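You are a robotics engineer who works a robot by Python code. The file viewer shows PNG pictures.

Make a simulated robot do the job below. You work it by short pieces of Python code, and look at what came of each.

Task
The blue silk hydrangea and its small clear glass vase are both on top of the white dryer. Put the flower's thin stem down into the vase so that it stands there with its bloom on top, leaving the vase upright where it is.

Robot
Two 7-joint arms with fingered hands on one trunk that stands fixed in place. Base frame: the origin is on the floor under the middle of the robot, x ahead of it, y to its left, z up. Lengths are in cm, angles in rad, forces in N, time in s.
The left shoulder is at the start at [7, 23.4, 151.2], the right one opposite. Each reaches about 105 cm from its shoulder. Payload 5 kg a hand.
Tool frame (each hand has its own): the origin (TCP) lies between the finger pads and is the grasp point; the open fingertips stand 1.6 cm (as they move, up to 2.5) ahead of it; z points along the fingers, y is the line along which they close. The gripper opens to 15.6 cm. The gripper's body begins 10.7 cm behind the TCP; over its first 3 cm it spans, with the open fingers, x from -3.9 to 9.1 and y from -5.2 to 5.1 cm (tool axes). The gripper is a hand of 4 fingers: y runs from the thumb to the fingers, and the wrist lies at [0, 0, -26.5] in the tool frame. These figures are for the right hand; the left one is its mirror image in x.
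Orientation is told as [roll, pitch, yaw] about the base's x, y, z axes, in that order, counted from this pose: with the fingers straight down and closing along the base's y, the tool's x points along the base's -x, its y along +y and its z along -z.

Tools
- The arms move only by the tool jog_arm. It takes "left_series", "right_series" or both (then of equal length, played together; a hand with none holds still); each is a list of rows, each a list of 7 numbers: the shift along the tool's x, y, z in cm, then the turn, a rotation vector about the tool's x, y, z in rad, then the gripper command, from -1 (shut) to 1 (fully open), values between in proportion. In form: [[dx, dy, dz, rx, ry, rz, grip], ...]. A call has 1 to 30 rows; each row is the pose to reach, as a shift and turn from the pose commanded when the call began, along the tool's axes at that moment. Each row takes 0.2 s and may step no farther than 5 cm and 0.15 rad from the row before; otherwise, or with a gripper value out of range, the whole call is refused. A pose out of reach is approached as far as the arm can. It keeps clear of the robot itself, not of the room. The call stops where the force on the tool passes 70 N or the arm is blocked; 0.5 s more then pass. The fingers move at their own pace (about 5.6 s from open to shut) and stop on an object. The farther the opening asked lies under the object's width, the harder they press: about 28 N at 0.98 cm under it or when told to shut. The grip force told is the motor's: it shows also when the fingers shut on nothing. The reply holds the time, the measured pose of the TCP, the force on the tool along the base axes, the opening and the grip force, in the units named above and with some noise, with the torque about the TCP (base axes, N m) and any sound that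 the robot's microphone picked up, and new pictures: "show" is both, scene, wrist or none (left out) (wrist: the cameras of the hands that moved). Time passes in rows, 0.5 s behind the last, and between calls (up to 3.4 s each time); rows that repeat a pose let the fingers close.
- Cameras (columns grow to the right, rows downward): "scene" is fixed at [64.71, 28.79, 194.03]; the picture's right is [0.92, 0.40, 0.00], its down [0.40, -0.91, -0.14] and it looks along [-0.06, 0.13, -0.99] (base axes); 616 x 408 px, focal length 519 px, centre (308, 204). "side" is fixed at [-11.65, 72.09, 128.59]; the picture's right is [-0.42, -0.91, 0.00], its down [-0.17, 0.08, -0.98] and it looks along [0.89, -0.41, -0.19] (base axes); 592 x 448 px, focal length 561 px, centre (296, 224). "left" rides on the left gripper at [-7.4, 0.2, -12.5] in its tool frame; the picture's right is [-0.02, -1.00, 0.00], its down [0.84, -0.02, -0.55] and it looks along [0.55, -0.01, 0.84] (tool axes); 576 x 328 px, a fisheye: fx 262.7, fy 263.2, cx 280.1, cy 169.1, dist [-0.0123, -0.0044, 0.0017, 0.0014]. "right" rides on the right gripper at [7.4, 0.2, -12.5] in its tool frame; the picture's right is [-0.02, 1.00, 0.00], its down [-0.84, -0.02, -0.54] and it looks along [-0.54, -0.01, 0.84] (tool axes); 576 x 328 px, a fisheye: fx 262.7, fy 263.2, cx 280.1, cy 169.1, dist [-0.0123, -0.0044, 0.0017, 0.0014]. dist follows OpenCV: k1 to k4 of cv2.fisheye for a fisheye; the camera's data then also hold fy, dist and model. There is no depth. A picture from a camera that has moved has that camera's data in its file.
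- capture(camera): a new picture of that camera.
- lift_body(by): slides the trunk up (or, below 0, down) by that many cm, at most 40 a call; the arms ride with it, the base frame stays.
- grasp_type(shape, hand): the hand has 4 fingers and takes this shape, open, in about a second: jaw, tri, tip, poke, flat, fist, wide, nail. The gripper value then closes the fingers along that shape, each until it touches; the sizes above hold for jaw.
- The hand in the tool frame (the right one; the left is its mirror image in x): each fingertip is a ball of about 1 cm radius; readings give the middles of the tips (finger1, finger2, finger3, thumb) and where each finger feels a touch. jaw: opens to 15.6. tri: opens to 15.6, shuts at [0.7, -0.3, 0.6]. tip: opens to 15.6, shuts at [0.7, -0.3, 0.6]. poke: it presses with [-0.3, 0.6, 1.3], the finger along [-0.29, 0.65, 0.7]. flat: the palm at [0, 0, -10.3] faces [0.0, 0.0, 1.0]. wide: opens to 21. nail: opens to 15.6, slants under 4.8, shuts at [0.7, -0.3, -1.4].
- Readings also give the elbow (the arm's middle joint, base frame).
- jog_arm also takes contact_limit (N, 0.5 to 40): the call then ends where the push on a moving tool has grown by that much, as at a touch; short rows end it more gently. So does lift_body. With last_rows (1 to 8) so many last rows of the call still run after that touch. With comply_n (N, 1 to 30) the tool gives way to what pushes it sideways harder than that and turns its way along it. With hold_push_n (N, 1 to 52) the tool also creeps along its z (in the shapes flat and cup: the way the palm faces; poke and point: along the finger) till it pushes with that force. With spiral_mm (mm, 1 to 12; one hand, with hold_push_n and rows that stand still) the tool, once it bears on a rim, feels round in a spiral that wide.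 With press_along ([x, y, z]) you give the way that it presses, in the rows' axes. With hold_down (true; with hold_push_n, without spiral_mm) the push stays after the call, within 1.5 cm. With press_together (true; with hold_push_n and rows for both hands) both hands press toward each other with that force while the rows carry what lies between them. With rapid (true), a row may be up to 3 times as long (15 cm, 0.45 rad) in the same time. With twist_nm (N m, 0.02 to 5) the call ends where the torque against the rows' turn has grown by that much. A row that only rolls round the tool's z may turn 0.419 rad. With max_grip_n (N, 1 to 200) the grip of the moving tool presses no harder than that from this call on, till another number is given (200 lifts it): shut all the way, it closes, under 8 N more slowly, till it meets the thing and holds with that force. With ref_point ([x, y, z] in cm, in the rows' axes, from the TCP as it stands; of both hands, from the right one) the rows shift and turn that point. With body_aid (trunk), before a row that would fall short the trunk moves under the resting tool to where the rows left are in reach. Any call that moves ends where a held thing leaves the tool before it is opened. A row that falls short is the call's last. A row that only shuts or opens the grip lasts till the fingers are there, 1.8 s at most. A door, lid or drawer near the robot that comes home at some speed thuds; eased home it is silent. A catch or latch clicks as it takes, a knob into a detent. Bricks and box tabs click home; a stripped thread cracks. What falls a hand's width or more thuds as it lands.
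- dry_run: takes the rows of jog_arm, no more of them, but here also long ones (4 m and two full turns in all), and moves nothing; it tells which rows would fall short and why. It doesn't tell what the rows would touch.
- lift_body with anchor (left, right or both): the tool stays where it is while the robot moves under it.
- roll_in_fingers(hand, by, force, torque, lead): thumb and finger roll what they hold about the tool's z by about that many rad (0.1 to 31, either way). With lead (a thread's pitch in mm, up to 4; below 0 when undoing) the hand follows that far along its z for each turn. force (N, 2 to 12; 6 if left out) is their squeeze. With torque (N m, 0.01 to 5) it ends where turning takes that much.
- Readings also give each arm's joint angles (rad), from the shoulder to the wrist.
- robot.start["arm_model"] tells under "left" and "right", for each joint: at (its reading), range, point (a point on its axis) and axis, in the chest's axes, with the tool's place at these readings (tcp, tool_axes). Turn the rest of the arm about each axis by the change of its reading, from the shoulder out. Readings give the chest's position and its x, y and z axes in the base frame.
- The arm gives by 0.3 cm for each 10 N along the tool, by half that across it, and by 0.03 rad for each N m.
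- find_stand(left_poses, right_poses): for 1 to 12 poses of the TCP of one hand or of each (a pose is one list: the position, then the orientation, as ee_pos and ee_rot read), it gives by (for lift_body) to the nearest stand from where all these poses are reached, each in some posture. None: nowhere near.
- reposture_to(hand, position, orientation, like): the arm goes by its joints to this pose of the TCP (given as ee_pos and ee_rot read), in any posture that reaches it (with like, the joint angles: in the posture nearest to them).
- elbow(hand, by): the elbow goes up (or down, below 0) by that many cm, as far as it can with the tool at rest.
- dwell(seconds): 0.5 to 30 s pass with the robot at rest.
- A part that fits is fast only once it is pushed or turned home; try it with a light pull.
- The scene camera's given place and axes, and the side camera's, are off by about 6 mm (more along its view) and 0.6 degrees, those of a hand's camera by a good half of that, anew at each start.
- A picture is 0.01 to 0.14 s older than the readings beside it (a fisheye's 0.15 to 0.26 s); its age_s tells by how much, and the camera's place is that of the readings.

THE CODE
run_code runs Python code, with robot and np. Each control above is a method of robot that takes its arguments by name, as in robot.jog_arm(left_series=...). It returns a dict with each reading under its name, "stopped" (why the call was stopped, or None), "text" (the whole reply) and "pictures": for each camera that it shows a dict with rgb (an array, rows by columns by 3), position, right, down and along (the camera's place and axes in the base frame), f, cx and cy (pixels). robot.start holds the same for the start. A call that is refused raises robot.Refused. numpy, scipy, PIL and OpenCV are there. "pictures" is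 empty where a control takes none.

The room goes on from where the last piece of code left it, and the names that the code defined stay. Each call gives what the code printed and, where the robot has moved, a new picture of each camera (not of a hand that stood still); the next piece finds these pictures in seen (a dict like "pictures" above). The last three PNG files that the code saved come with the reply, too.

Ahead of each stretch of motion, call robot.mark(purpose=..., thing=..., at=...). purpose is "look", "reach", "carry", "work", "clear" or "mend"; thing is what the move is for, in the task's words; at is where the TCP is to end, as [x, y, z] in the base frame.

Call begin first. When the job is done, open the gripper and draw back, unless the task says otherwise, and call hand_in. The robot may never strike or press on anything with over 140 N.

Request:
begin()

```text
The code runs in /workdir/runs/start0.
t: 0.0
left_ee_pos: [37.63, 47.12, 123.85]
left_ee_rot: [-0.002, -0.001, -0.003]
left_ft_force: [0.0, 0.8, -0.2]
left_wrist_torque: [0.02, 0.01, -0.02]
left_finger_gap: 15.59
left_gripper_force: 0.1
left_shape: jaw
left_fingertips: [[-2.17, 8.87, 0.61], [2.19, 8.85, 0.54], [2.25, -8.77, 0.62], [-2.22, -8.81, 0.55]]
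left_joint angles: [0.534, 2.194, -0.873, 2.14, -1.215, 1.107, -1.504]
left_elbow: [-0.81, 53.7, 168.33]
right_ee_pos: [53.56, 0.78, 126.75]
right_ee_rot: [0.0, -0.001, 0.002]
right_ft_force: [0.2, -0.2, 0.7]
right_wrist_torque: [-0.01, -0.02, -0.01]
right_finger_gap: 15.59
right_gripper_force: 0.0
right_shape: jaw
right_fingertips: [[2.25, 8.76, 0.62], [-2.22, 8.68, 0.6], [-2.26, -8.71, 0.61], [2.13, -8.6, 0.59]]
right_joint angles: [2.553, 0.063, -2.416, 1.951, 2.567, -0.846, -0.552]
right_elbow: [28.46, -23.56, 179.37]
trunk travel left (down, up): [-89.8, 4.2]
chest position: [0.04, 0.02, 151.3]
chest axes: [[1.0, 0.0, -0.0001], [0.0, 1.0, -0.0002], [0.0001, 0.0002, 1.0]]
at 0 s; pictures: scene, right, left, side
```

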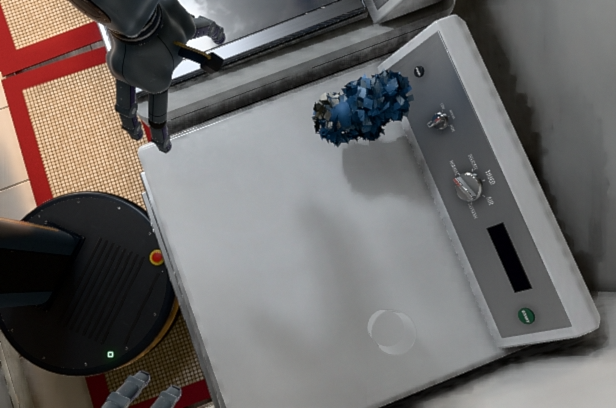

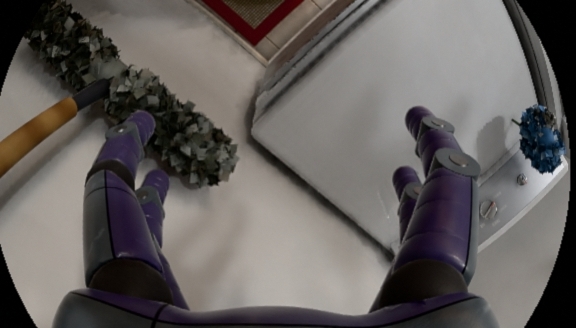

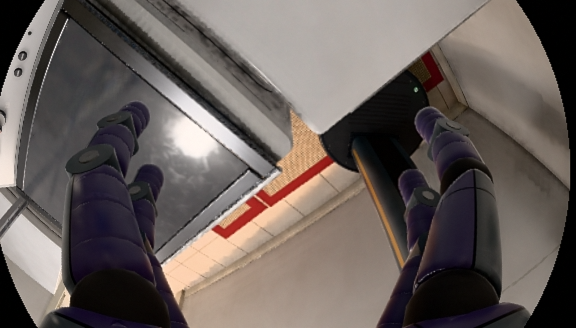

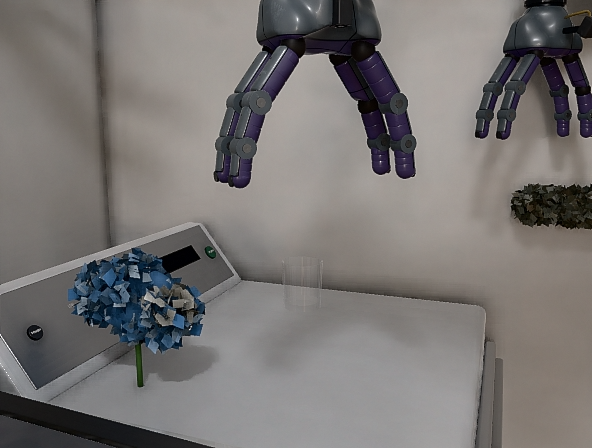

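```python
import numpy as np, cv2
from PIL import Image
st=robot.start
print(st.keys())
for k,p in st['pictures'].items():
    print(k,{a:(b if a!='rgb' else b.shape) for a,b in p.items()})
print(st['arm_model'])
def crop(p,x0,y0,x1,y1,s,name,gain=1):
    im=p['rgb'][y0:y1,x0:x1]
    im=cv2.resize(im,None,fx=s,fy=s,interpolation=cv2.INTER_CUBIC)
    im=np.clip(im.astype(float)*gain,0,255).astype(np.uint8)
    Image.fromarray(im).save(name)
P=st['pictures']
crop(P['side'],50,230,350,410,4,'a.png',1.4)
crop(P['scene'],290,40,460,220,5,'b.png',1.3)
crop(P['scene'],340,280,450,380,8,'c.png',1.3)
```

```text
dict_keys(['stopped', 'text', 't', 'left_ee_pos', 'left_ee_rot', 'left_ft_force', 'left_wrist_torque', 'left_finger_gap', 'left_gripper_force', 'left_shape', 'left_fingertips', 'left_joint angles', 'left_elbow', 'right_ee_pos', 'right_ee_rot', 'right_ft_force', 'right_wrist_torque', 'right_finger_gap', 'right_gripper_force', 'right_shape', 'right_fingertips', 'right_joint angles', 'right_elbow', 'trunk travel left (down, up)', 'chest position', 'chest axes', 'pictures', 'arm_model'])
scene {'position': array([ 64.71,  28.79, 194.03]), 'right': array([0.9165, 0.4   , 0.    ]), 'down': array([ 0.3962, -0.9077, -0.1383]), 'along': array([-0.0553,  0.1267, -0.9904]), 'f': 519.0, 'cx': 308.0, 'cy': 204.0, 'age_s': 0.116, 'rgb': (408, 616, 3)}
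right {'position': array([ 46.1 ,   0.87, 139.34]), 'right': array([2.480e-02, 9.997e-01, 5.000e-04]), 'down': array([ 0.838 , -0.021 ,  0.5453]), 'along': array([ 0.5451, -0.013 , -0.8382]), 'f': 262.7, 'cx': 280.1, 'cy': 169.1, 'fy': 263.2, 'dist': array([-0.0123, -0.0044,  0.0017,  0.0014]), 'model': 'fisheye', 'age_s': 0.23, 'rgb': (328, 576, 3)}
left {'position': array([ 44.84,  47.27, 136.39]), 'right': array([ 0.0214, -0.9998,  0.0023]), 'down': array([-0.8392, -0.0167,  0.5435]), 'along': array([-0.5434, -0.0135, -0.8394]), 'f': 262.7, 'cx': 280.1, 'cy': 169.1, 'fy': 263.2, 'dist': array([-0.0123, -0.0044,  0.0017,  0.0014]), 'model': 'fisheye', 'age_s': 0.196, 'rgb': (328, 576, 3)}
side {'position': array([-11.65,  72.09, 128.59]), 'right': array([-0.4218, -0.9067,  0.    ]), 'down': array([-0.1739,  0.0809, -0.9814]), 'along': array([ 0.8899, -0.414 , -0.1917]), 'f': 560.8, 'cx': 296.0, 'cy': 224.0, 'age_s': 0.137, 'rgb': (448, 592, 3)}
{'left': {'at': [0.5339, 2.19458, -0.87214, 2.1403, -1.21405, 1.10724, -1.50517], 'range': [[-1.15192, 2.96706], [-0.40143, 2.56563], [-2.56563, 2.56563], [0.03491, 2.51327], [-2.86234, 2.86234], [-2.00713, 2.00713], [-3.00197, 3.00197]], 'point': [[6.98, 15.67, 0.01], [6.98, 23.33, 0.01], [3.85, 31.88, 5.32], [-0.61, 53.31, 17.01], [12.18, 55.52, 12.0], [37.39, 47.01, -0.81], [37.4, 47.0, -6.31]], 'axis': [[0.0, -1.0, -0.0002], [0.8608, -0.0001, 0.509], [0.2973, -0.8115, -0.503], [-0.3934, 0.3759, -0.839], [-0.893, 0.0608, 0.4459], [0.0675, 0.9977, -0.0009], [-0.0014, 0.001, 1.0]], 'slides': [False, False, False, False, False, False, False], 'tcp': [37.43, 46.98, -27.27], 'tool_axes': [[-1.0, 0.002, -0.0014], [0.002, 1.0, -0.001], [0.0014, -0.001, -1.0]]}, 'right': {'at': [2.55324, 0.06213, -2.41571, 1.95128, 2.56668, -0.84579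, -0.55117], 'range': [[-1.15192, 2.96706], [-0.40143, 2.56563], [-2.56563, 2.56563], [0.03491, 2.51327], [-2.86234, 2.86234], [-2.00713, 2.00713], [-3.00197, 3.00197]], 'point': [[6.98, -15.73, 0.01], [6.98, -23.39, 0.0], [12.82, -24.05, 8.76], [28.56, -23.41, 27.93], [36.35, -14.16, 21.05], [53.44, 0.63, 2.04], [53.44, 0.64, -3.46]], 'axis': [[0.0, -1.0, -0.0002], [0.8319, 0.0001, -0.5549], [0.5538, -0.0623, 0.8303], [-0.5264, 0.7464, 0.4071], [0.3933, 0.6383, -0.6618], [0.8517, -0.524, 0.0007], [0.0016, 0.0012, -1.0]], 'slides': [False, False, False, False, False, False, False], 'tcp': [53.48, 0.66, -24.42], 'tool_axes': [[-1.0, 0.0005, -0.0016], [0.0005, 1.0, 0.0012], [0.0016, 0.0012, -1.0]]}}
at 0 s; pictures: a.png, b.png, c.png
```

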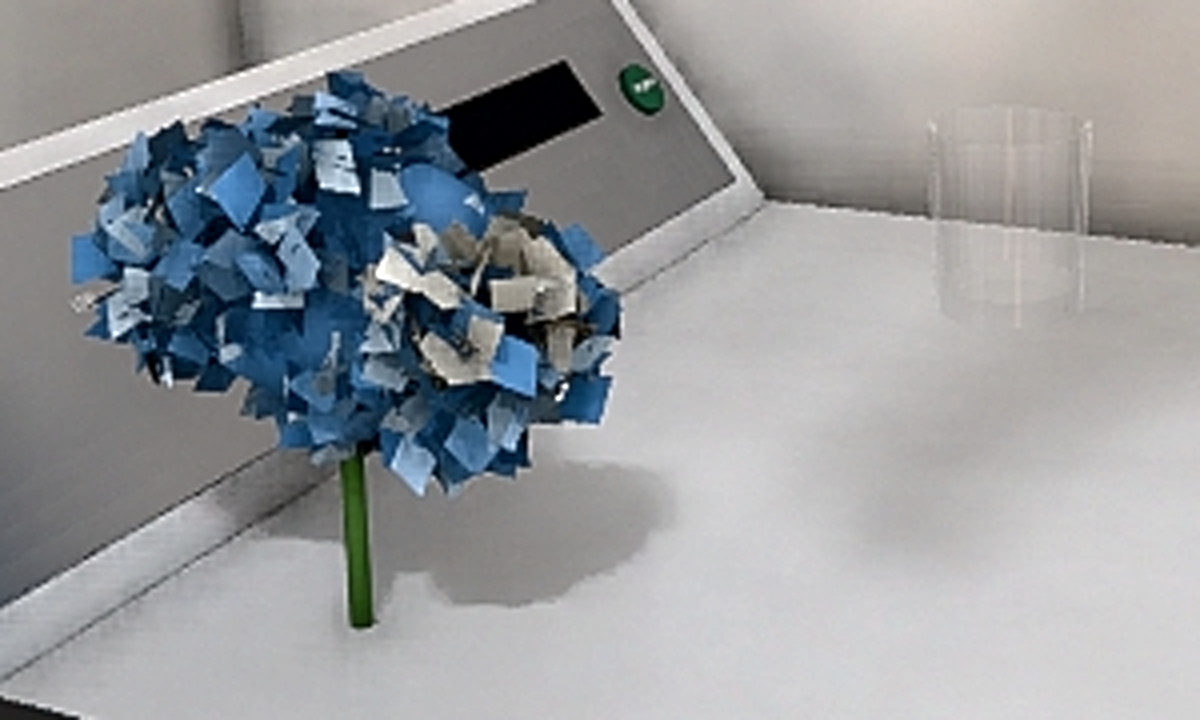

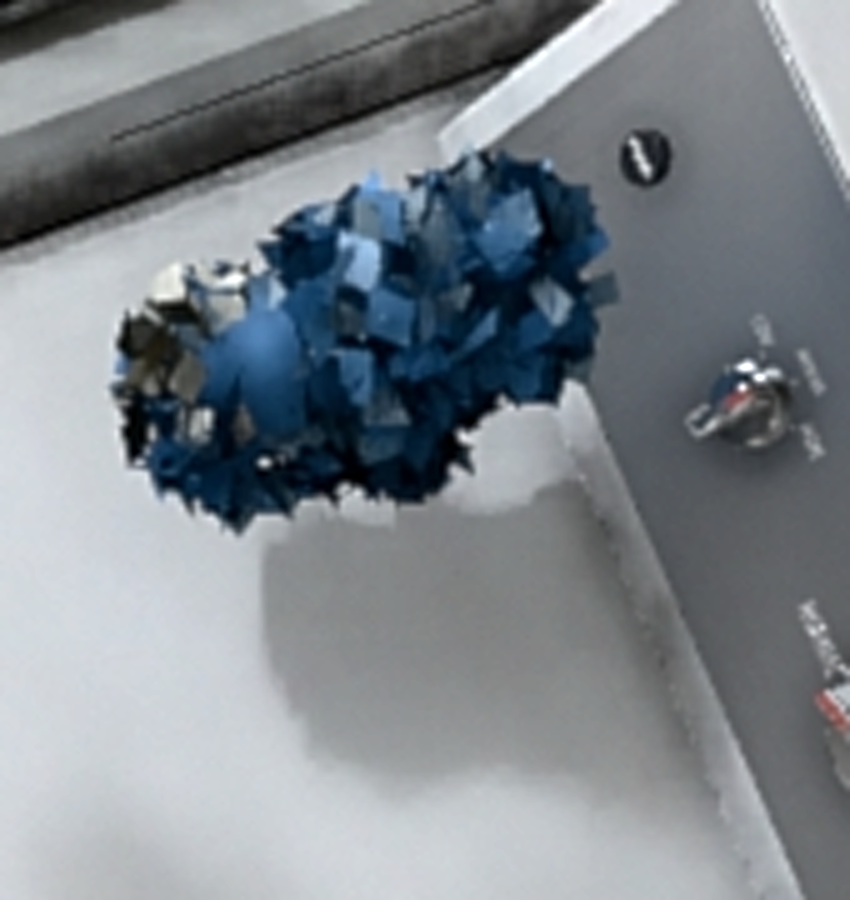

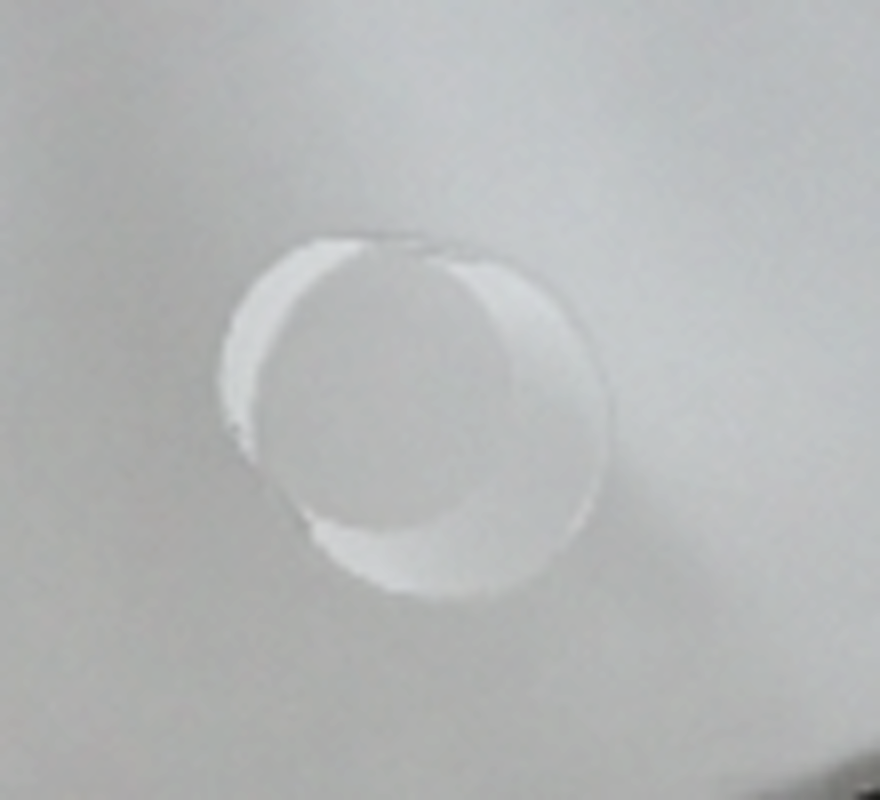

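```python
def ray(p,u,v):
    if p.get('model')=='fisheye':
        K=np.array([[p['f'],0,p['cx']],[0,p['fy'],p['cy']],[0,0,1]])
        xy=cv2.fisheye.undistortPoints(np.array([[[u,v]]],float),K,np.array(p['dist']))[0,0]
    else: xy=np.array([(u-p['cx'])/p['f'],(v-p['cy'])/p['f']])
    d=p['right']*xy[0]+p['down']*xy[1]+p['along']
    return np.array(p['position'],float),d/np.linalg.norm(d)
def proj(p,X):
    X=np.atleast_2d(np.array(X,float))-p['position']
    c=np.stack([X@p['right'],X@p['down'],X@p['along']],1)
    if p.get('model')=='fisheye':
        r=np.hypot(c[:,0],c[:,1]);th=np.arctan2(r,c[:,2]);k=p['dist']
        td=th*(1+k[0]*th**2+k[1]*th**4+k[2]*th**6+k[3]*th**8)
        return np.stack([p['cx']+p['f']*td*c[:,0]/r,p['cy']+p['fy']*td*c[:,1]/r],1)
    return np.stack([p['cx']+p['f']*c[:,0]/c[:,2],p['cy']+p['f']*c[:,1]/c[:,2]],1)
def tri(rays):
    A=np.zeros((3,3));b=np.zeros(3)
    for o,d in rays:
        M=np.eye(3)-np.outer(d,d);A+=M;b+=M@o
    X=np.linalg.solve(A,b)
    return X,[round(float(np.linalg.norm(np.cross(X-o,d))),2) for o,d in rays]
def onz(p,u,v,z):
    o,d=ray(p,u,v);return o+d*(z-o[2])/d[2]
def avgcap(cam,n=8):
    ims=[]
    for i in range(n):
        r=robot.capture(camera=cam);p=r['pictures'][cam];ims.append(p['rgb'].astype(float))
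    p=dict(p);p['frgb']=np.mean(ims,0);p['rgb']=p['frgb'].round().astype(np.uint8);return p,r
A={}
for c in ['scene','side','right','left']:
    A[c],r=avgcap(c,6)
print(r['text'])
def view(p,x0,y0,x1,y1,s,name,lo=0,hi=255,pts=None,grid=10):
    im=p.get('frgb',p['rgb'])[y0:y1,x0:x1].astype(np.float32)
    im=cv2.resize(im,None,fx=s,fy=s,interpolation=cv2.INTER_CUBIC)
    im=np.ascontiguousarray(np.clip((im-lo)*255/(hi-lo),0,255).astype(np.uint8))
    if grid:
        for u in range((x0//grid+1)*grid,x1,grid):
            x=int((u-x0+.5)*s);cv2.line(im,(x,0),(x,8),(255,255,0),1);cv2.putText(im,str(u),(x-12,20),0,.38,(255,255,0),1)
        for v in range((y0//grid+1)*grid,y1,grid):
            y=int((v-y0+.5)*s);cv2.line(im,(0,y),(8,y),(255,255,0),1);cv2.putText(im,str(v),(10,y+4),0,.38,(255,255,0),1)
    if pts is not None:
        for u,v in pts: cv2.circle(im,(int((u-x0+.5)*s),int((v-y0+.5)*s)),2,(255,0,0),-1)
    Image.fromarray(im).save(name)
view(A['right'],360,60,576,280,5,'a.png',0,200)
view(A['side'],0,180,592,448,2,'b.png',0,200,grid=20)
view(A['scene'],0,0,616,408,2,'c.png',0,220,grid=20)
```

```text
taken
at 0 s; pictures: a.png, b.png, c.png
```

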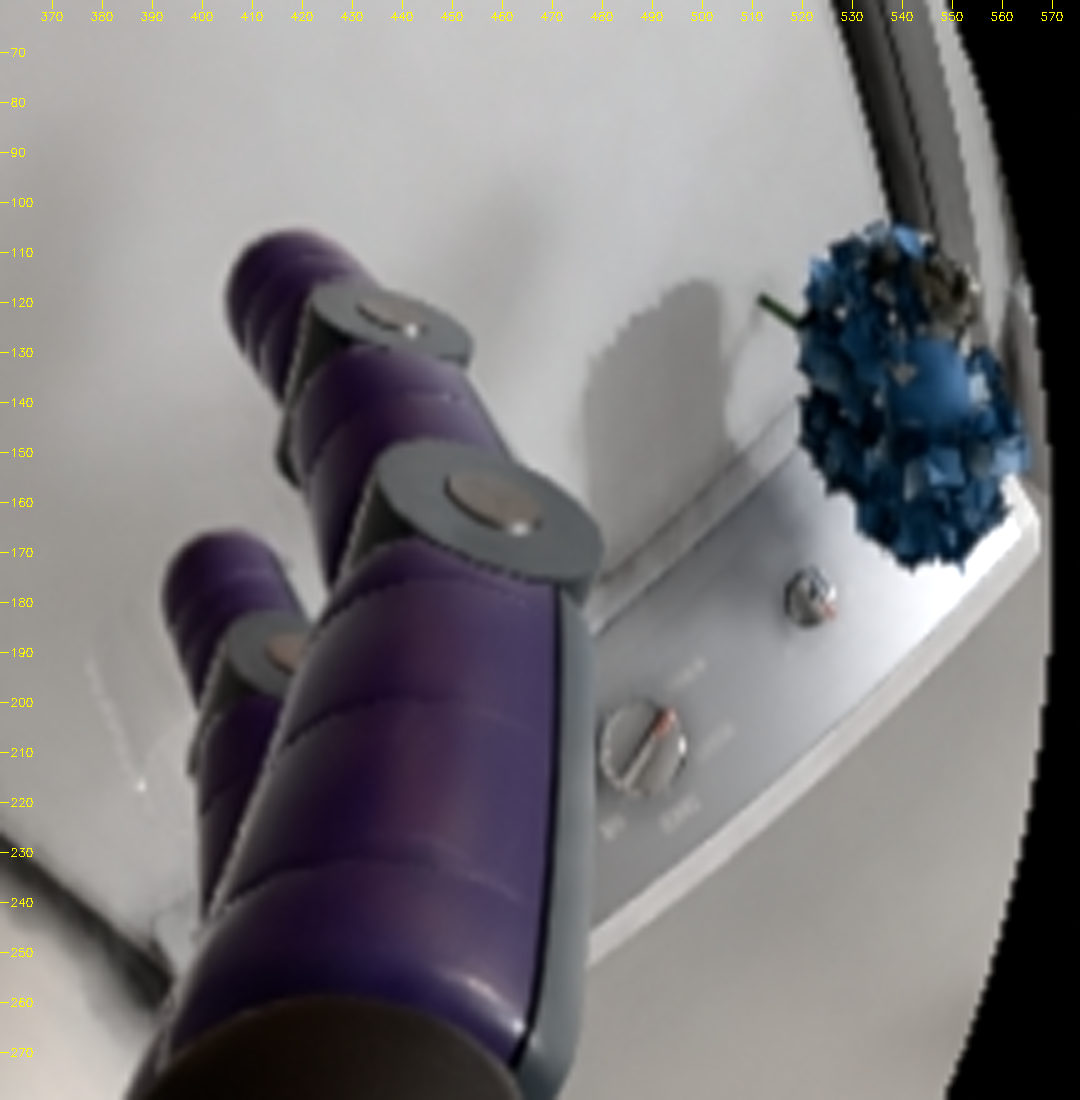

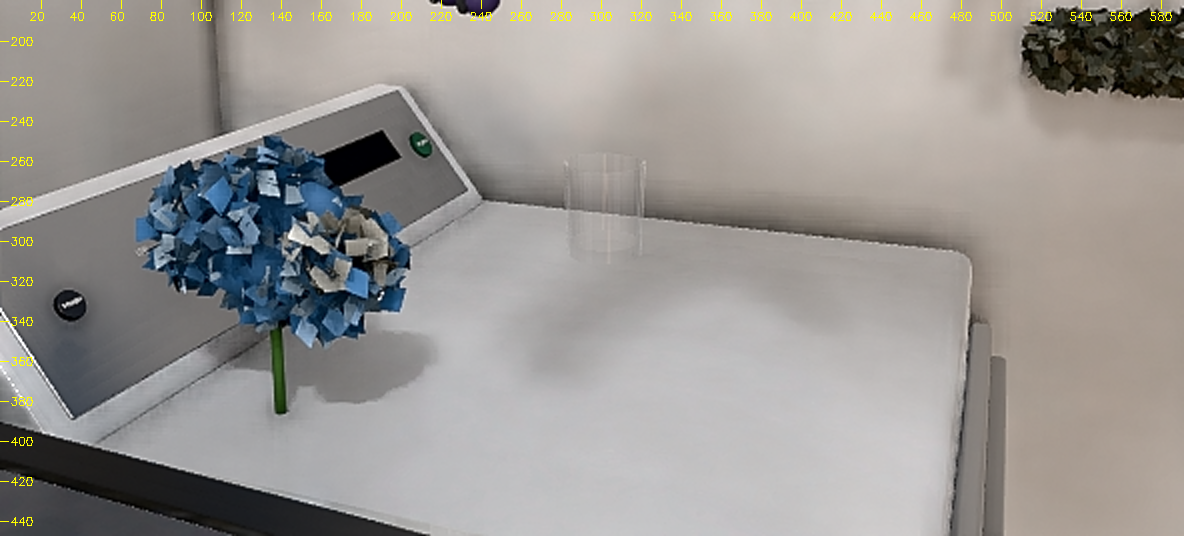

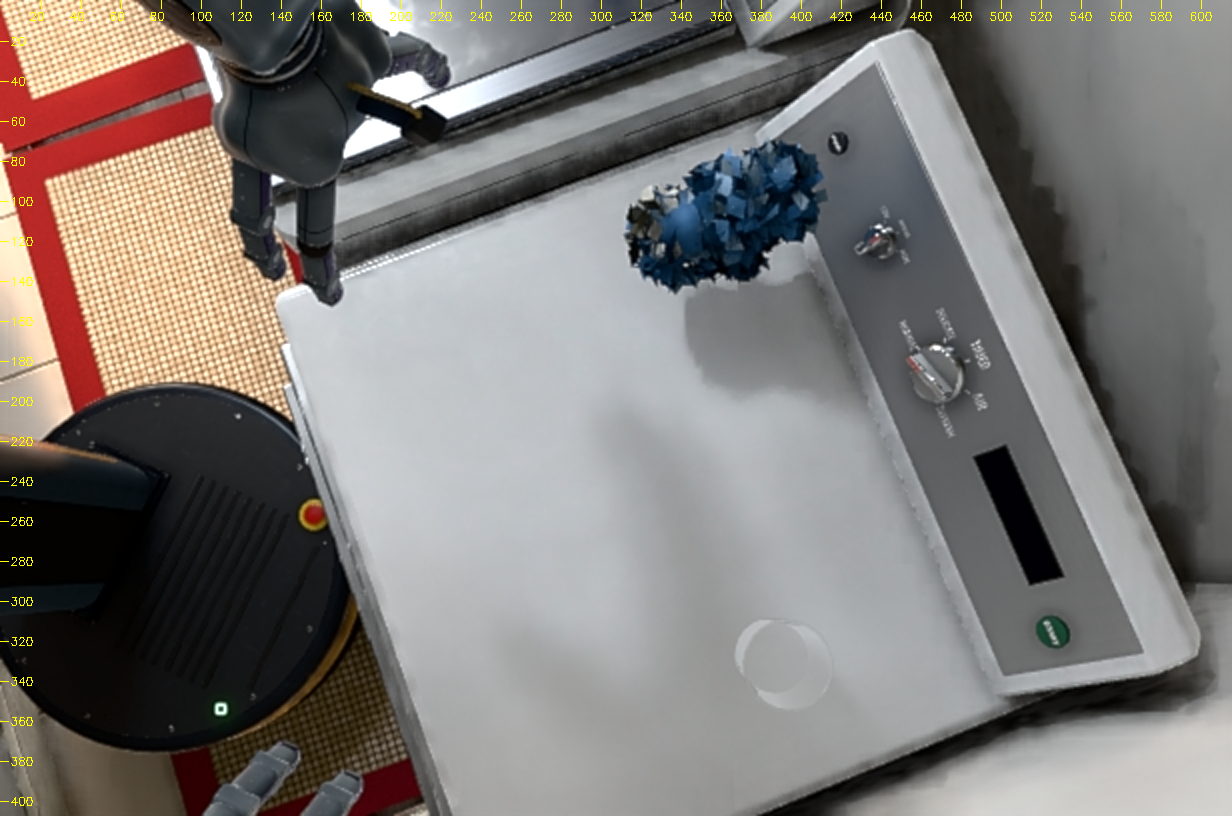

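```python
def T(**k):
    X,e=tri([ray(A[c],*uv) for c,uv in k.items()]);return X.round(2),e
print('black btn',T(scene=(418.5,70.7),side=(34.6,332)))
print('green btn',T(scene=(526,315.5),side=(210,251.5)))
print('stem foot',T(right=(511.6,119.2),side=(139.8,385)))
print('small knob',T(right=(522,179),scene=(438,120)))
print('big knob',T(right=(488,209),scene=(467.5,186)))
print('panel far lower corner',T(scene=(501,337),side=(234.2,275.6)))
print('panel far upper corner',T(scene=(570.5,326),side=(198,224.5)))
print('dryer corner', T(right=(251.5,132),side=(484,307)))
print('dryer near corner', T(left=(321,134),scene=(138,146)))
view(A['side'],265,240,340,325,12,'a.png',90,190,grid=5)
view(A['scene'],355,295,430,365,12,'b.png',110,180,grid=5)
view(A['side'],60,235,215,395,6,'c.png',0,200,grid=10)
```

```text
black btn (array([68.56, 73.48, 99.35]), [0.51, 0.51])
green btn (array([103.47,  38.57,  99.24]), [0.54, 0.54])
stem foot (array([62.89, 61.36, 91.78]), [0.05, 0.05])
small knob (array([ 75.6 ,  64.61, 100.86]), [0.33, 0.33])
big knob (array([ 85.08,  55.29, 100.59]), [0.26, 0.26])
panel far lower corner (array([102.9 ,  33.43,  93.36]), [0.48, 0.48])
panel far upper corner (array([108.94,  39.51, 104.3 ]), [0.6, 0.6])
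dryer corner (array([68.02, -5.5 , 91.55]), [0.17, 0.17])
dryer near corner (array([23.07, 38.93, 91.07]), [0.55, 0.55])
at 0 s; pictures: a.png, b.png, c.png
```

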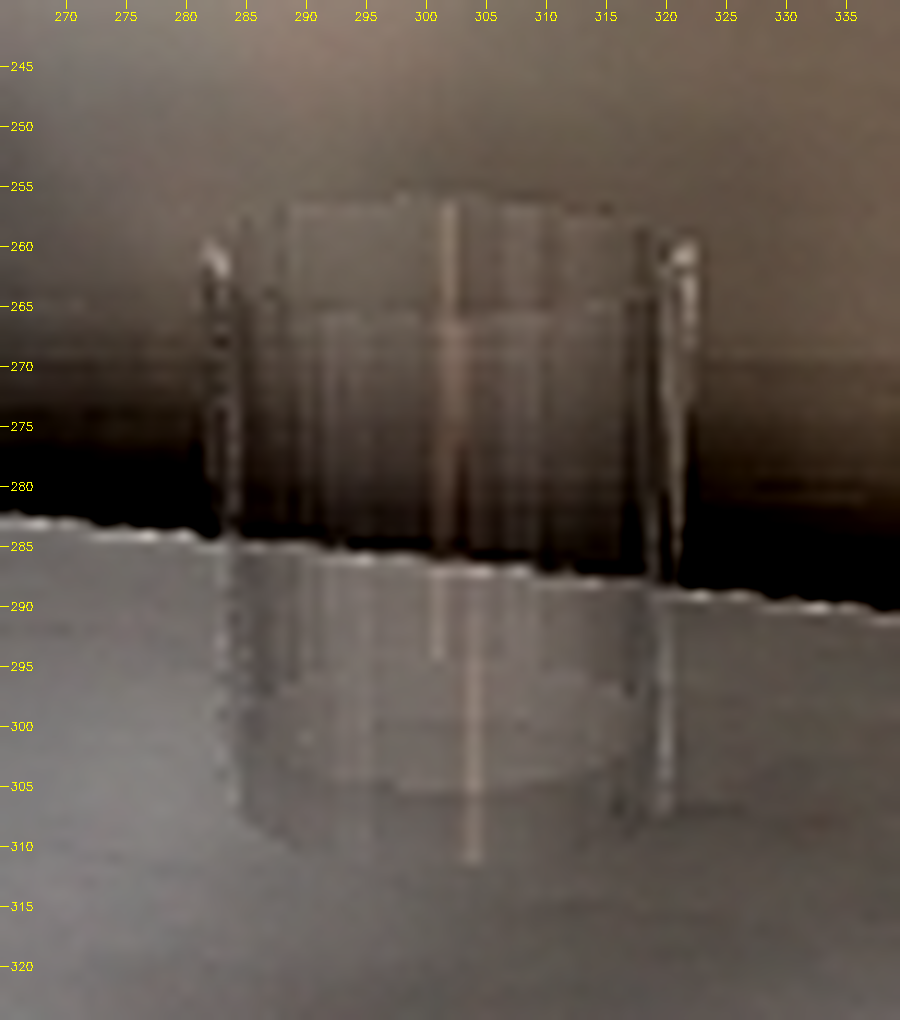

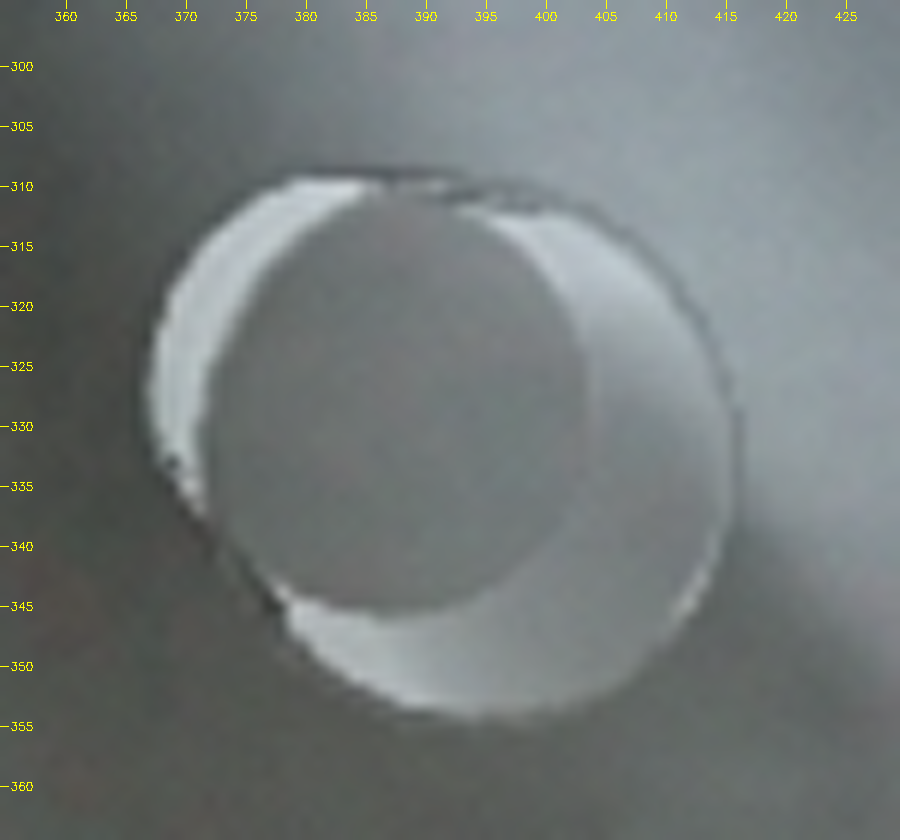

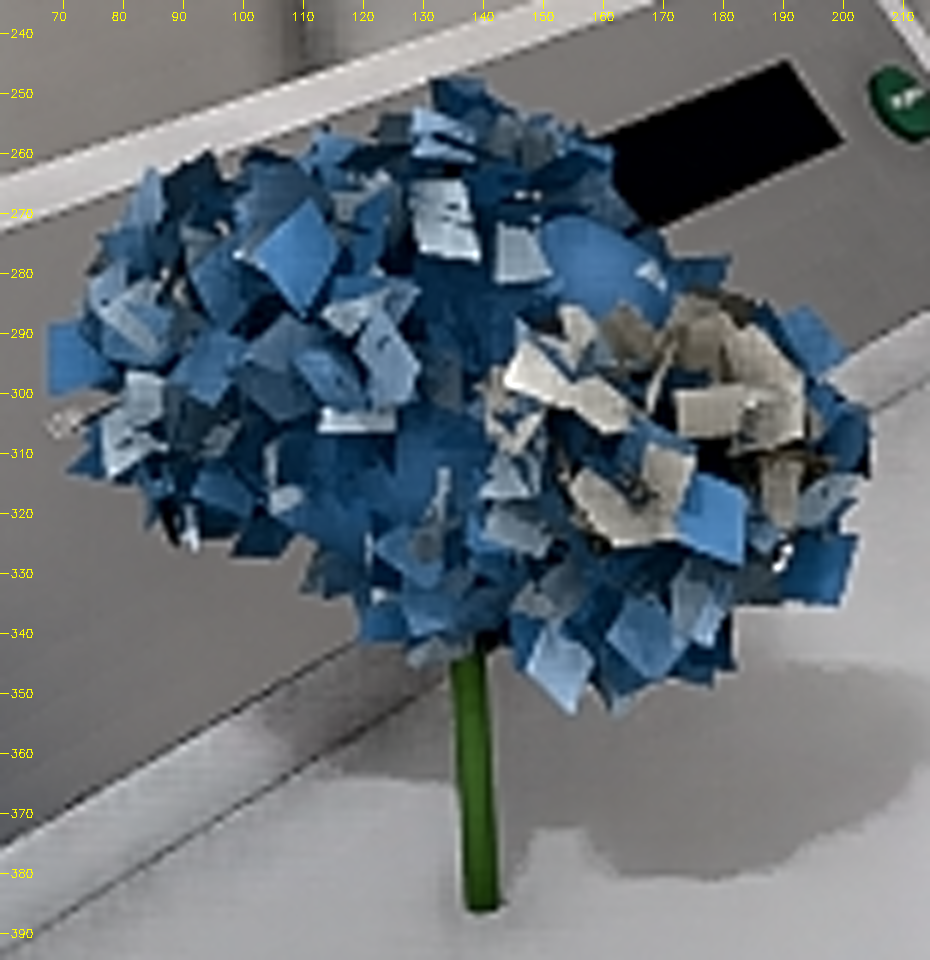

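```python
print('vase rim',T(scene=(393.6,331.7),side=(302,260.7)))
print('vase inner bottom',T(scene=(385.3,327.3),side=(301.7,299.7)))
for z in (91.6,):
    print('vase base side',onz(A['side'],301.7,305.5,z))
def onplane(p,u,v,X0,n):
    o,d=ray(p,u,v);return o+d*((np.array(X0)-o)@n)/(d@n)
F=np.array([62.89,61.36,91.78])
n=F-A['side']['position'];n[2]=0;n/=np.linalg.norm(n)
for nm,uv in dict(foot_l=(137,384),foot_r=(142.7,384),stemtop=(137.5,343),top=(135,247),left=(67,300),right=(205,308),low=(158,353)).items():
    print(nm,onplane(A['side'],*uv,F,n).round(2))
for nm,uv in dict(a=(312,120),b=(412,88),c=(364,76),d=(372,140),e=(336,145),f=(388,70),g=(403,120),h=(324,92)).items():
    print(nm,onz(A['scene'],*uv,106).round(2))
print(proj(A['scene'],[F,F+[0,0,8],F+[0,0,15],F+[0,0,21]]))
# visual hull of bloom
def bloommask(p,box):
    im=p['frgb'];x0,y0,x1,y1=box
    m=((im[...,2]-im[...,0])>14)
    mm=np.zeros_like(m);mm[y0:y1,x0:x1]=m[y0:y1,x0:x1]
    return mm
polys={'side':[(67,290),(76,278),(83,264),(95,260),(112,257),(128,253),(132,247),(141,249),(160,259),(166,273),(181,278),(186,286),(195,286),(205,305),(202,334),(182,336),(181,347),(160,353),(146,346),(130,345),(119,340),(110,327),(90,325),(71,313)],
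'scene':[(312,117),(314,103),(323,93),(341,93),(345,84),(364,76),(374,76),(385,70),(400,72),(409,79),(413,97),(408,114),(401,121),(387,121),(383,133),(372,140),(350,142),(337,146),(320,139)],
'right':[(519,128),(521,114),(530,106),(540,104),(548,111),(555,118),(556,130),(563,140),(565,153),(560,163),(552,173),(541,173),(531,166),(521,152)]}
M={}
for c in polys:
    m=np.zeros(A[c]['rgb'].shape[:2],np.uint8);cv2.fillPoly(m,[np.array(polys[c])],1);M[c]=cv2.dilate(m,np.ones((3,3)))
g=np.stack(np.meshgrid(np.arange(48,80,.5),np.arange(46,78,.5),np.arange(95,118,.5),indexing='ij'),-1).reshape(-1,3)
ok=np.ones(len(g),bool)
for c in M:
    uv=proj(A[c],g).round().astype(int);h,w=M[c].shape
    ok&=M[c][uv[:,1].clip(0,h-1),uv[:,0].clip(0,w-1)]>0
H=g[ok];print(H.mean(0),H.min(0),H.max(0))
w,v=np.linalg.eigh(np.cov(H.T));print(np.sqrt(w*5),v.T)
for z in np.arange(97,115,1.):
    s=H[H[:,2]==z]
    if len(s):
        a=(s-F)@np.array([.707,.707,0]);b=(s-F)@np.array([-.707,.707,0])
        print(z,a.min().round(1),a.max().round(1),b.min().round(1),b.max().round(1))
```

```text
vase rim (array([ 82.51,  26.45, 100.92]), [0.51, 0.51])
vase inner bottom (array([82.29, 26.46, 93.13]), [0.64, 0.64])
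vase base side [83.53877051 26.56586217 91.6       ]
foot_l [62.94 61.69 91.94]
foot_r [62.83 60.94 91.83]
stemtop [62.88 61.31 97.93]
top [ 62.83  60.93 111.38]
left [ 64.09  69.7  104.91]
right [ 61.56  52.09 101.99]
low [62.51 58.69 96.13]
a [ 54.49  53.95 106.  ]
b [ 68.36  66.38 106.  ]
c [ 59.73  65.03 106.  ]
d [ 65.51  54.83 106.  ]
e [ 60.11  51.5  106.  ]
f [ 63.2   67.77 106.  ]
g [ 69.11  60.33 106.  ]
h [ 54.4   59.48 106.  ]
[[363.88688815 124.57892367]
 [368.42508437 112.24459685]
 [373.0468471   99.68314532]
 [377.61056452  87.27945463]]
[ 62.49977689  60.76651049 103.87256433] [54.  52.5 96.5] [ 70.   69.5 111.5]
[5.95959243 7.18227022 9.97170596] [[-0.68311624  0.72545598 -0.08405843]
 [-0.11070654  0.01090524  0.99379331]
 [-0.72186998 -0.68818217 -0.07286318]]
97.0 -4.1 6.2 -3.2 0.4
98.0 -6.5 7.2 -3.9 1.8
99.0 -7.2 8.3 -4.6 3.9
100.0 -8.7 9.4 -5.3 5.0
101.0 -9.7 9.0 -5.6 6.4
102.0 -10.4 9.0 -5.6 6.4
103.0 -10.8 8.7 -6.0 6.0
104.0 -10.8 8.3 -6.0 5.7
105.0 -11.1 8.0 -6.3 5.3
106.0 -11.1 7.6 -6.7 5.0
107.0 -10.4 7.2 -6.3 4.6
108.0 -9.0 6.9 -6.0 4.3
109.0 -6.2 6.5 -5.6 3.9
110.0 -5.5 4.1 -4.9 3.2
111.0 -4.8 1.6 -2.1 2.1
at 0 s; pictures: none, as the robot has not moved
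```

```python
from scipy.spatial.transform import Rotation as Ro
R0=np.diag([-1.,1,-1])
def Rof(rpy): return Ro.from_euler('xyz',rpy).as_matrix()@R0
def rpyof(R): return Ro.from_matrix(R@R0.T).as_euler('xyz')
def tips(r,h):
    return np.array(r[h+'_ee_pos'])+np.array(r[h+'_fingertips'])@Rof(r[h+'_ee_rot']).T
TL,TR=tips(st,'left'),tips(st,'right')
for c in ('side','scene'):
    print(c,proj(A[c],TL).round(1),proj(A[c],TR).round(1))
view(A['side'],200,100,592,200,4,'a.png',0,150,pts=np.r_[proj(A['side'],TL),proj(A['side'],TR)])
view(A['scene'],105,5,240,165,6,'b.png',0,170,pts=proj(A['scene'],TL))
view(A['scene'],100,355,200,408,8,'c.png',0,170,pts=proj(A['scene'],TR))
```

```text
side [[221.5 171.7]
 [236.5 175.4]
 [402.2 168.2]
 [378.3 163.9]] [[501.4 131.5]
 [480.  130.5]
 [560.  129.3]
 [582.6 129.9]]
scene [[225.4  32.6]
 [198.   21.1]
 [143.8 129.1]
 [172.2 141.7]] [[149.7 374.6]
 [181.3 389.9]
 [120.3 526.6]
 [ 88.3 510.3]]
at 0 s; pictures: a.png, b.png, c.png
```

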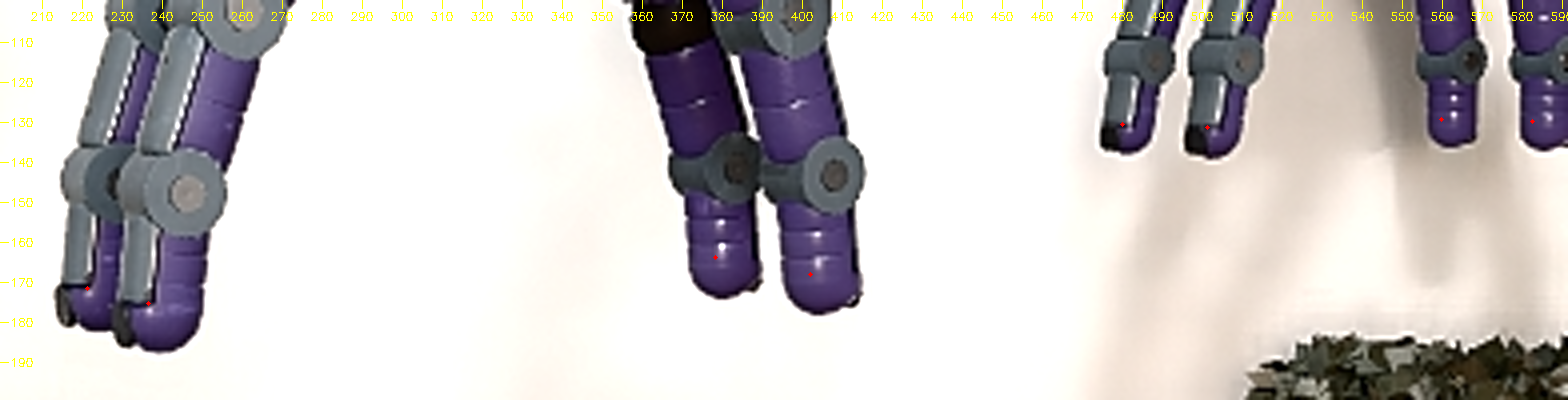

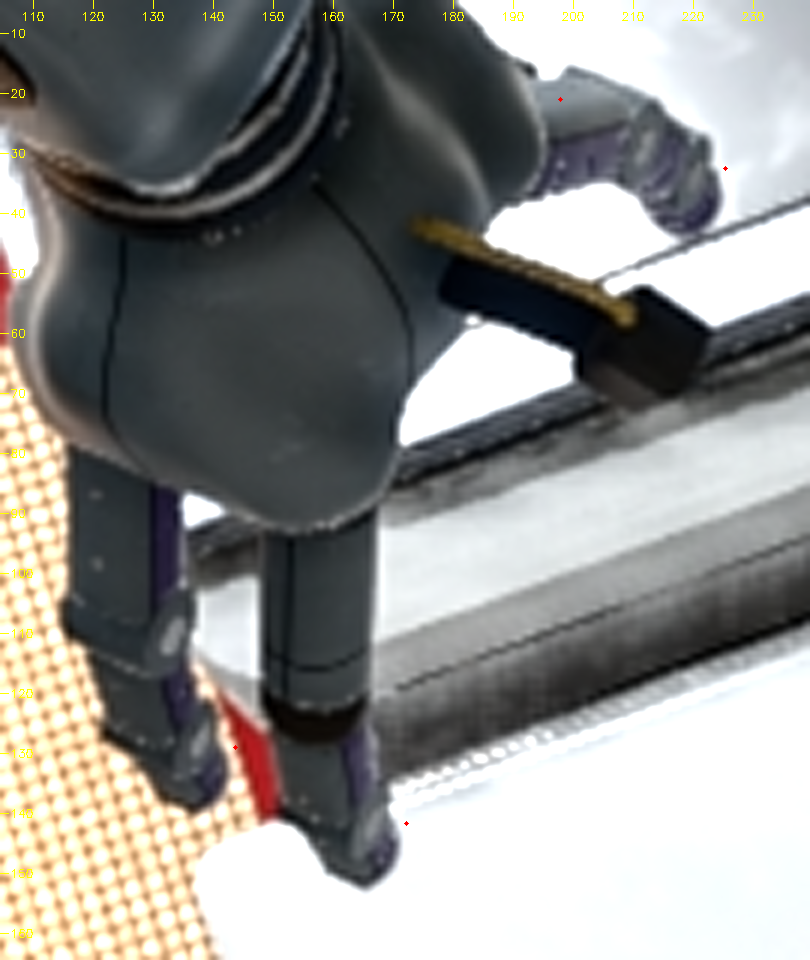

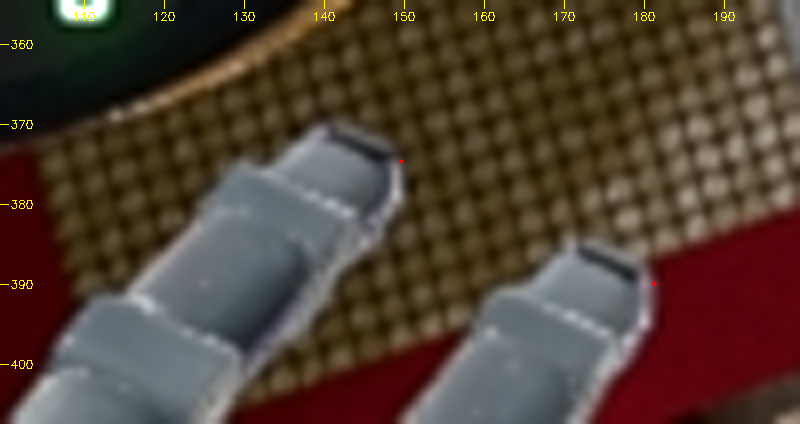

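```python
from scipy.optimize import least_squares
known=[('side',TL[0],(224.6,172.6)),('side',TL[1],(239.8,177.3)),('side',TL[2],(404.2,168.6)),('side',TL[3],(380.3,165.2)),
('side',TR[0],(503.2,132.8)),('side',TR[1],(481.6,132.2)),('side',TR[2],(562.4,130.6)),('side',TR[3],(585.3,131.2)),
('scene',TL[0],(217.6,36.6)),('scene',TL[2],(135.5,132.6)),('scene',TL[3],(164,145)),('scene',TR[0],(142.2,377.6)),('scene',TR[1],(173.9,392.2))]
free={'black':dict(scene=(418.5,70.7),side=(34.6,332)),'green':dict(scene=(526,315.5),side=(210,251.5)),
'foot':dict(right=(511.6,119.2),side=(139.8,385)),'k1':dict(right=(522,179),scene=(438,120)),'k2':dict(right=(488,209),scene=(467.5,186)),
'c1':dict(scene=(501,337),side=(234.2,275.6)),'c2':dict(scene=(570.5,326),side=(198,224.5)),
'rim':dict(scene=(393.6,331.7),side=(302,260.7)),'bot':dict(scene=(385.3,327.3),side=(301.7,299.7))}
cams=['scene','side','right']
def adj(p,x):
    q=dict(p);R=Ro.from_rotvec(x[3:]).as_matrix();q['position']=p['position']+x[:3]
    for k in('right','down','along'):q[k]=R@p[k]
    return q
X0=np.array([T(**v)[0] for v in free.values()])
def res(x):
    C={c:adj(A[c],x[6*i:6*i+6]) for i,c in enumerate(cams)};r=[]
    for i,c in enumerate(cams):
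        s=.55 if c=='right' else 1
        r+=list(x[6*i:6*i+3]/(.5*s))+list(x[6*i+3:6*i+6]/(.008*s))
    for c,X,uv in known:r+=list((proj(C[c],X)[0]-uv)/1.2)
    for j,v in enumerate(free.values()):
        for c,uv in v.items():r+=list((proj(C[c],x[18+3*j:21+3*j])[0]-uv)/.8)
    return np.array(r)
s=least_squares(res,np.r_[np.zeros(18),X0.ravel()])
print(s.cost,s.x[:18].reshape(3,6).round(4))
cov=np.linalg.inv(s.jac.T@s.jac)
for j,k in enumerate(free):print(k,s.x[18+3*j:21+3*j].round(2),np.sqrt(np.diag(cov))[18+3*j:21+3*j].round(2))
CX={c:s.x[6*i:6*i+6] for i,c in enumerate(cams)}
C={c:adj(A[c],CX[c]) for c in cams}
F=s.x[18+6:18+9];V=s.x[18+21:18+24]
ok=np.ones(len(g),bool)
for c in M:
    uv=proj(C[c],g).round().astype(int);h,w=M[c].shape
    ok&=M[c][uv[:,1].clip(0,h-1),uv[:,0].clip(0,w-1)]>0
H=g[ok];print(H.mean(0),H.min(0),H.max(0))
w,v=np.linalg.eigh(np.cov(H.T));print(np.sqrt(w*5),v.T)
import matplotlib
```

```text
4.549724296688721 [[ 2.337e-01  3.466e-01  4.475e-01  6.000e-03 -9.000e-03 -2.100e-03]
 [ 1.037e-01  1.898e-01  1.230e-01 -1.900e-03  1.100e-03  9.000e-04]
 [-1.840e-02  2.790e-02  1.840e-02  6.000e-04  1.000e-04  5.000e-04]]
black [69.7  74.19 99.24] [0.25 0.21 0.3 ]
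green [104.76  39.    99.15] [0.36 0.21 0.43]
foot [62.89 61.53 91.82] [0.33 0.18 0.31]
k1 [76.69 66.38 99.76] [0.26 0.34 0.55]
k2 [86.44 56.87 99.45] [0.3  0.3  0.55]
c1 [104.19  33.85  93.21] [0.38 0.21 0.45]
c2 [110.27  39.92 104.24] [0.39 0.21 0.44]
rim [ 83.47  26.85 100.87] [0.24 0.17 0.31]
bot [83.3  26.86 93.  ] [0.27 0.19 0.34]
[ 63.05661105  61.31299075 103.92393438] [54.5 53.  96.5] [ 71.5  69.5 111.5]
[ 6.00523243  7.17462968 10.45858586] [[-0.66594537  0.73503355 -0.12744582]
 [-0.12589087  0.05765954  0.99036704]
 [-0.73530147 -0.67557461 -0.05413591]]
Traceback (most recent call last):
  File "code6", line 38, in <module>
    import matplotlib
ModuleNotFoundError: No module named 'matplotlib'
at 0 s; pictures: none, as the robot has not moved
```

```python
def ortho(p,ctr,ea,eb,name,half=13,s=36,hi=170):
    a,b=np.meshgrid(np.arange(-half,half,1/s),np.arange(half,-half,-1/s))
    X=np.array(ctr)+a[...,None]*ea+b[...,None]*eb
    uv=proj(p,X.reshape(-1,3)).reshape(*a.shape,2).astype(np.float32)
    im=cv2.remap(p.get('frgb',p['rgb']).astype(np.float32),uv[...,0],uv[...,1],cv2.INTER_CUBIC)
    im=np.ascontiguousarray((np.clip(im/hi,0,1)**.7*255).astype(np.uint8))
    for k in range(-half+1,half,2):
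        x=int((k+half)*s);cv2.putText(im,str(k),(x-6,14),0,.45,(255,255,0),1);cv2.putText(im,str(-k),(2,x+4),0,.45,(255,255,0),1)
        for l in range(-half+1,half,2): cv2.circle(im,(x,int((l+half)*s)),2 if (k or l) else 5,(255,60,0),-1)
    Image.fromarray(im).save(name)
ea=np.array([.7071,.7071,0]);eb=np.array([-.7071,.7071,0])
ortho(C['scene'],[F[0],F[1],104],ea,eb,'a.png')
```

```text
at 0 s; pictures: a.png
```

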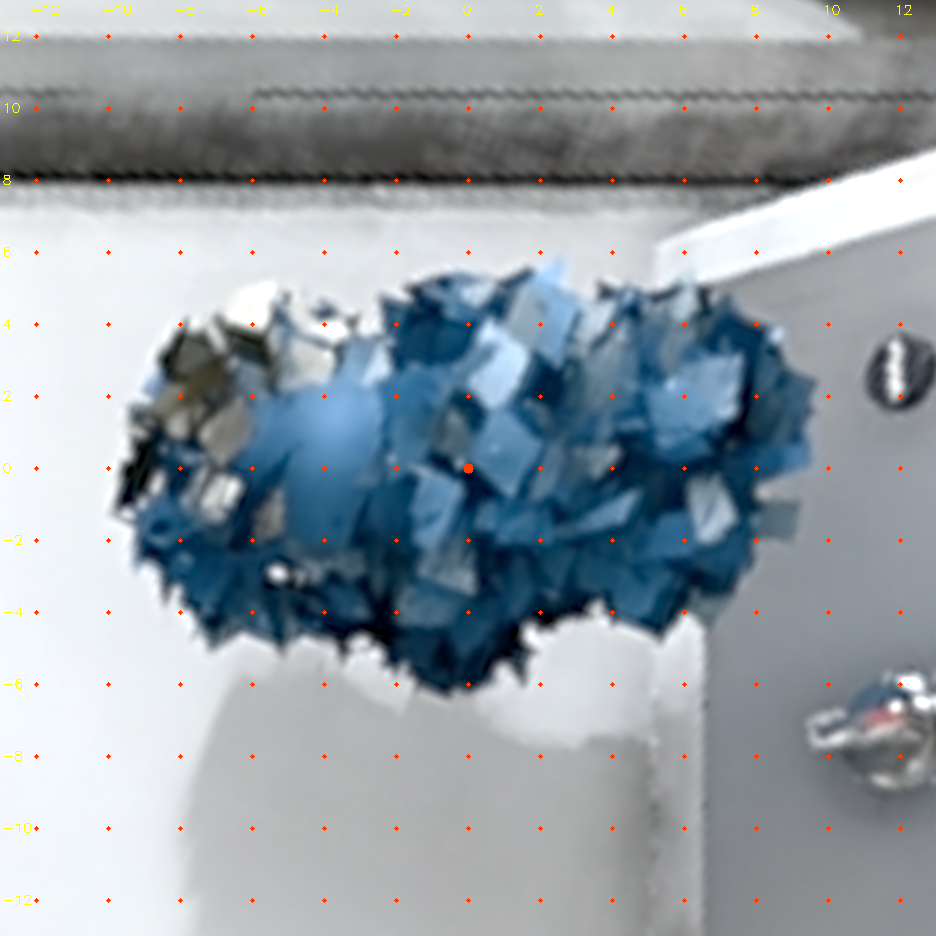

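```python
def rows_for(p0,R0_,poses,grips):
    out=[]
    for (p,R),gv in zip(poses,grips):
        out.append([*map(float,R0_.T@(np.array(p)-p0)),*map(float,Ro.from_matrix(R0_.T@R).as_rotvec()),float(gv)])
    return out
p0=np.array(st['left_ee_pos']);Rs=Rof(st['left_ee_rot'])
for pitch in (0,-.2,-.35):
  for yv in (.785,.3):
    ps=[[62.9,61.5,118,0,pitch,.785],[62.9,61.5,103.8,0,pitch,.785],[62.9,61.5,117,0,pitch,.785],[83.4,26.9,117,0,pitch,yv],[83.4,26.9,105,0,pitch,yv],[81,25,121,0,pitch,yv]]
    r=robot.dry_run(left_series=rows_for(p0,Rs,[(q[:3],Rof(q[3:])) for q in ps],[1]*len(ps)))
    print(pitch,yv,r['text'],'|',robot.find_stand(left_poses=ps)['text'])
print(Rof([0,-.2,.785]))
```

```text
0 0.785 left hand would fall short: row 5 (row 5: joint 4, 5 at its end (1 is at the shoulder); short by 3.1 cm and 0.0 rad; another posture of the arm reaches the last pose; with body_aid the robot looks for a place from which the rows are in reach)
left fingertips at the last pose, as now bent (base frame): [[76.2, 32.7, 120.5], [73.0, 29.6, 120.5], [85.5, 17.2, 120.5], [88.6, 20.3, 120.5]] | by: None
0 0.3 left hand would fall short: row 5 (row 5: joint 4, 5 at its end (1 is at the shoulder); short by 3.1 cm and 0.0 rad; another posture of the arm reaches the last pose; with body_aid the robot looks for a place from which the rows are in reach)
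left fingertips at the last pose, as now bent (base frame): [[80.3, 34.0, 120.5], [76.1, 32.7, 120.5], [81.3, 15.9, 120.5], [85.5, 17.2, 120.5]] | by: None
-0.2 0.785 every row is in reach
left fingertips at the last pose, as now bent (base frame): [[76.2, 32.8, 120.9], [73.2, 29.7, 120.1], [85.6, 17.3, 120.1], [88.7, 20.3, 120.9]] | by: -10.0
-0.2 0.3 every row is in reach
left fingertips at the last pose, as now bent (base frame): [[80.4, 34.0, 120.9], [76.3, 32.7, 120.1], [81.5, 15.9, 120.1], [85.6, 17.2, 120.9]] | by: -10.0
-0.35 0.785 every row is in reach
left fingertips at the last pose, as now bent (base frame): [[76.2, 32.8, 121.3], [73.3, 29.8, 119.8], [85.7, 17.4, 119.8], [88.7, 20.3, 121.3]] | by: -10.0
-0.35 0.3 every row is in reach
left fingertips at the last pose, as now bent (base frame): [[80.4, 34.0, 121.3], [76.4, 32.8, 119.8], [81.7, 16.0, 119.8], [85.6, 17.2, 121.3]] | by: -10.0
[[-6.93287600e-01 -7.06825181e-01  1.40536354e-01]
 [-6.92735736e-01  7.07388269e-01  1.40424486e-01]
 [-1.98669331e-01 -1.38777878e-17 -9.80066578e-01]]
at 0 s; pictures: scene, side
```

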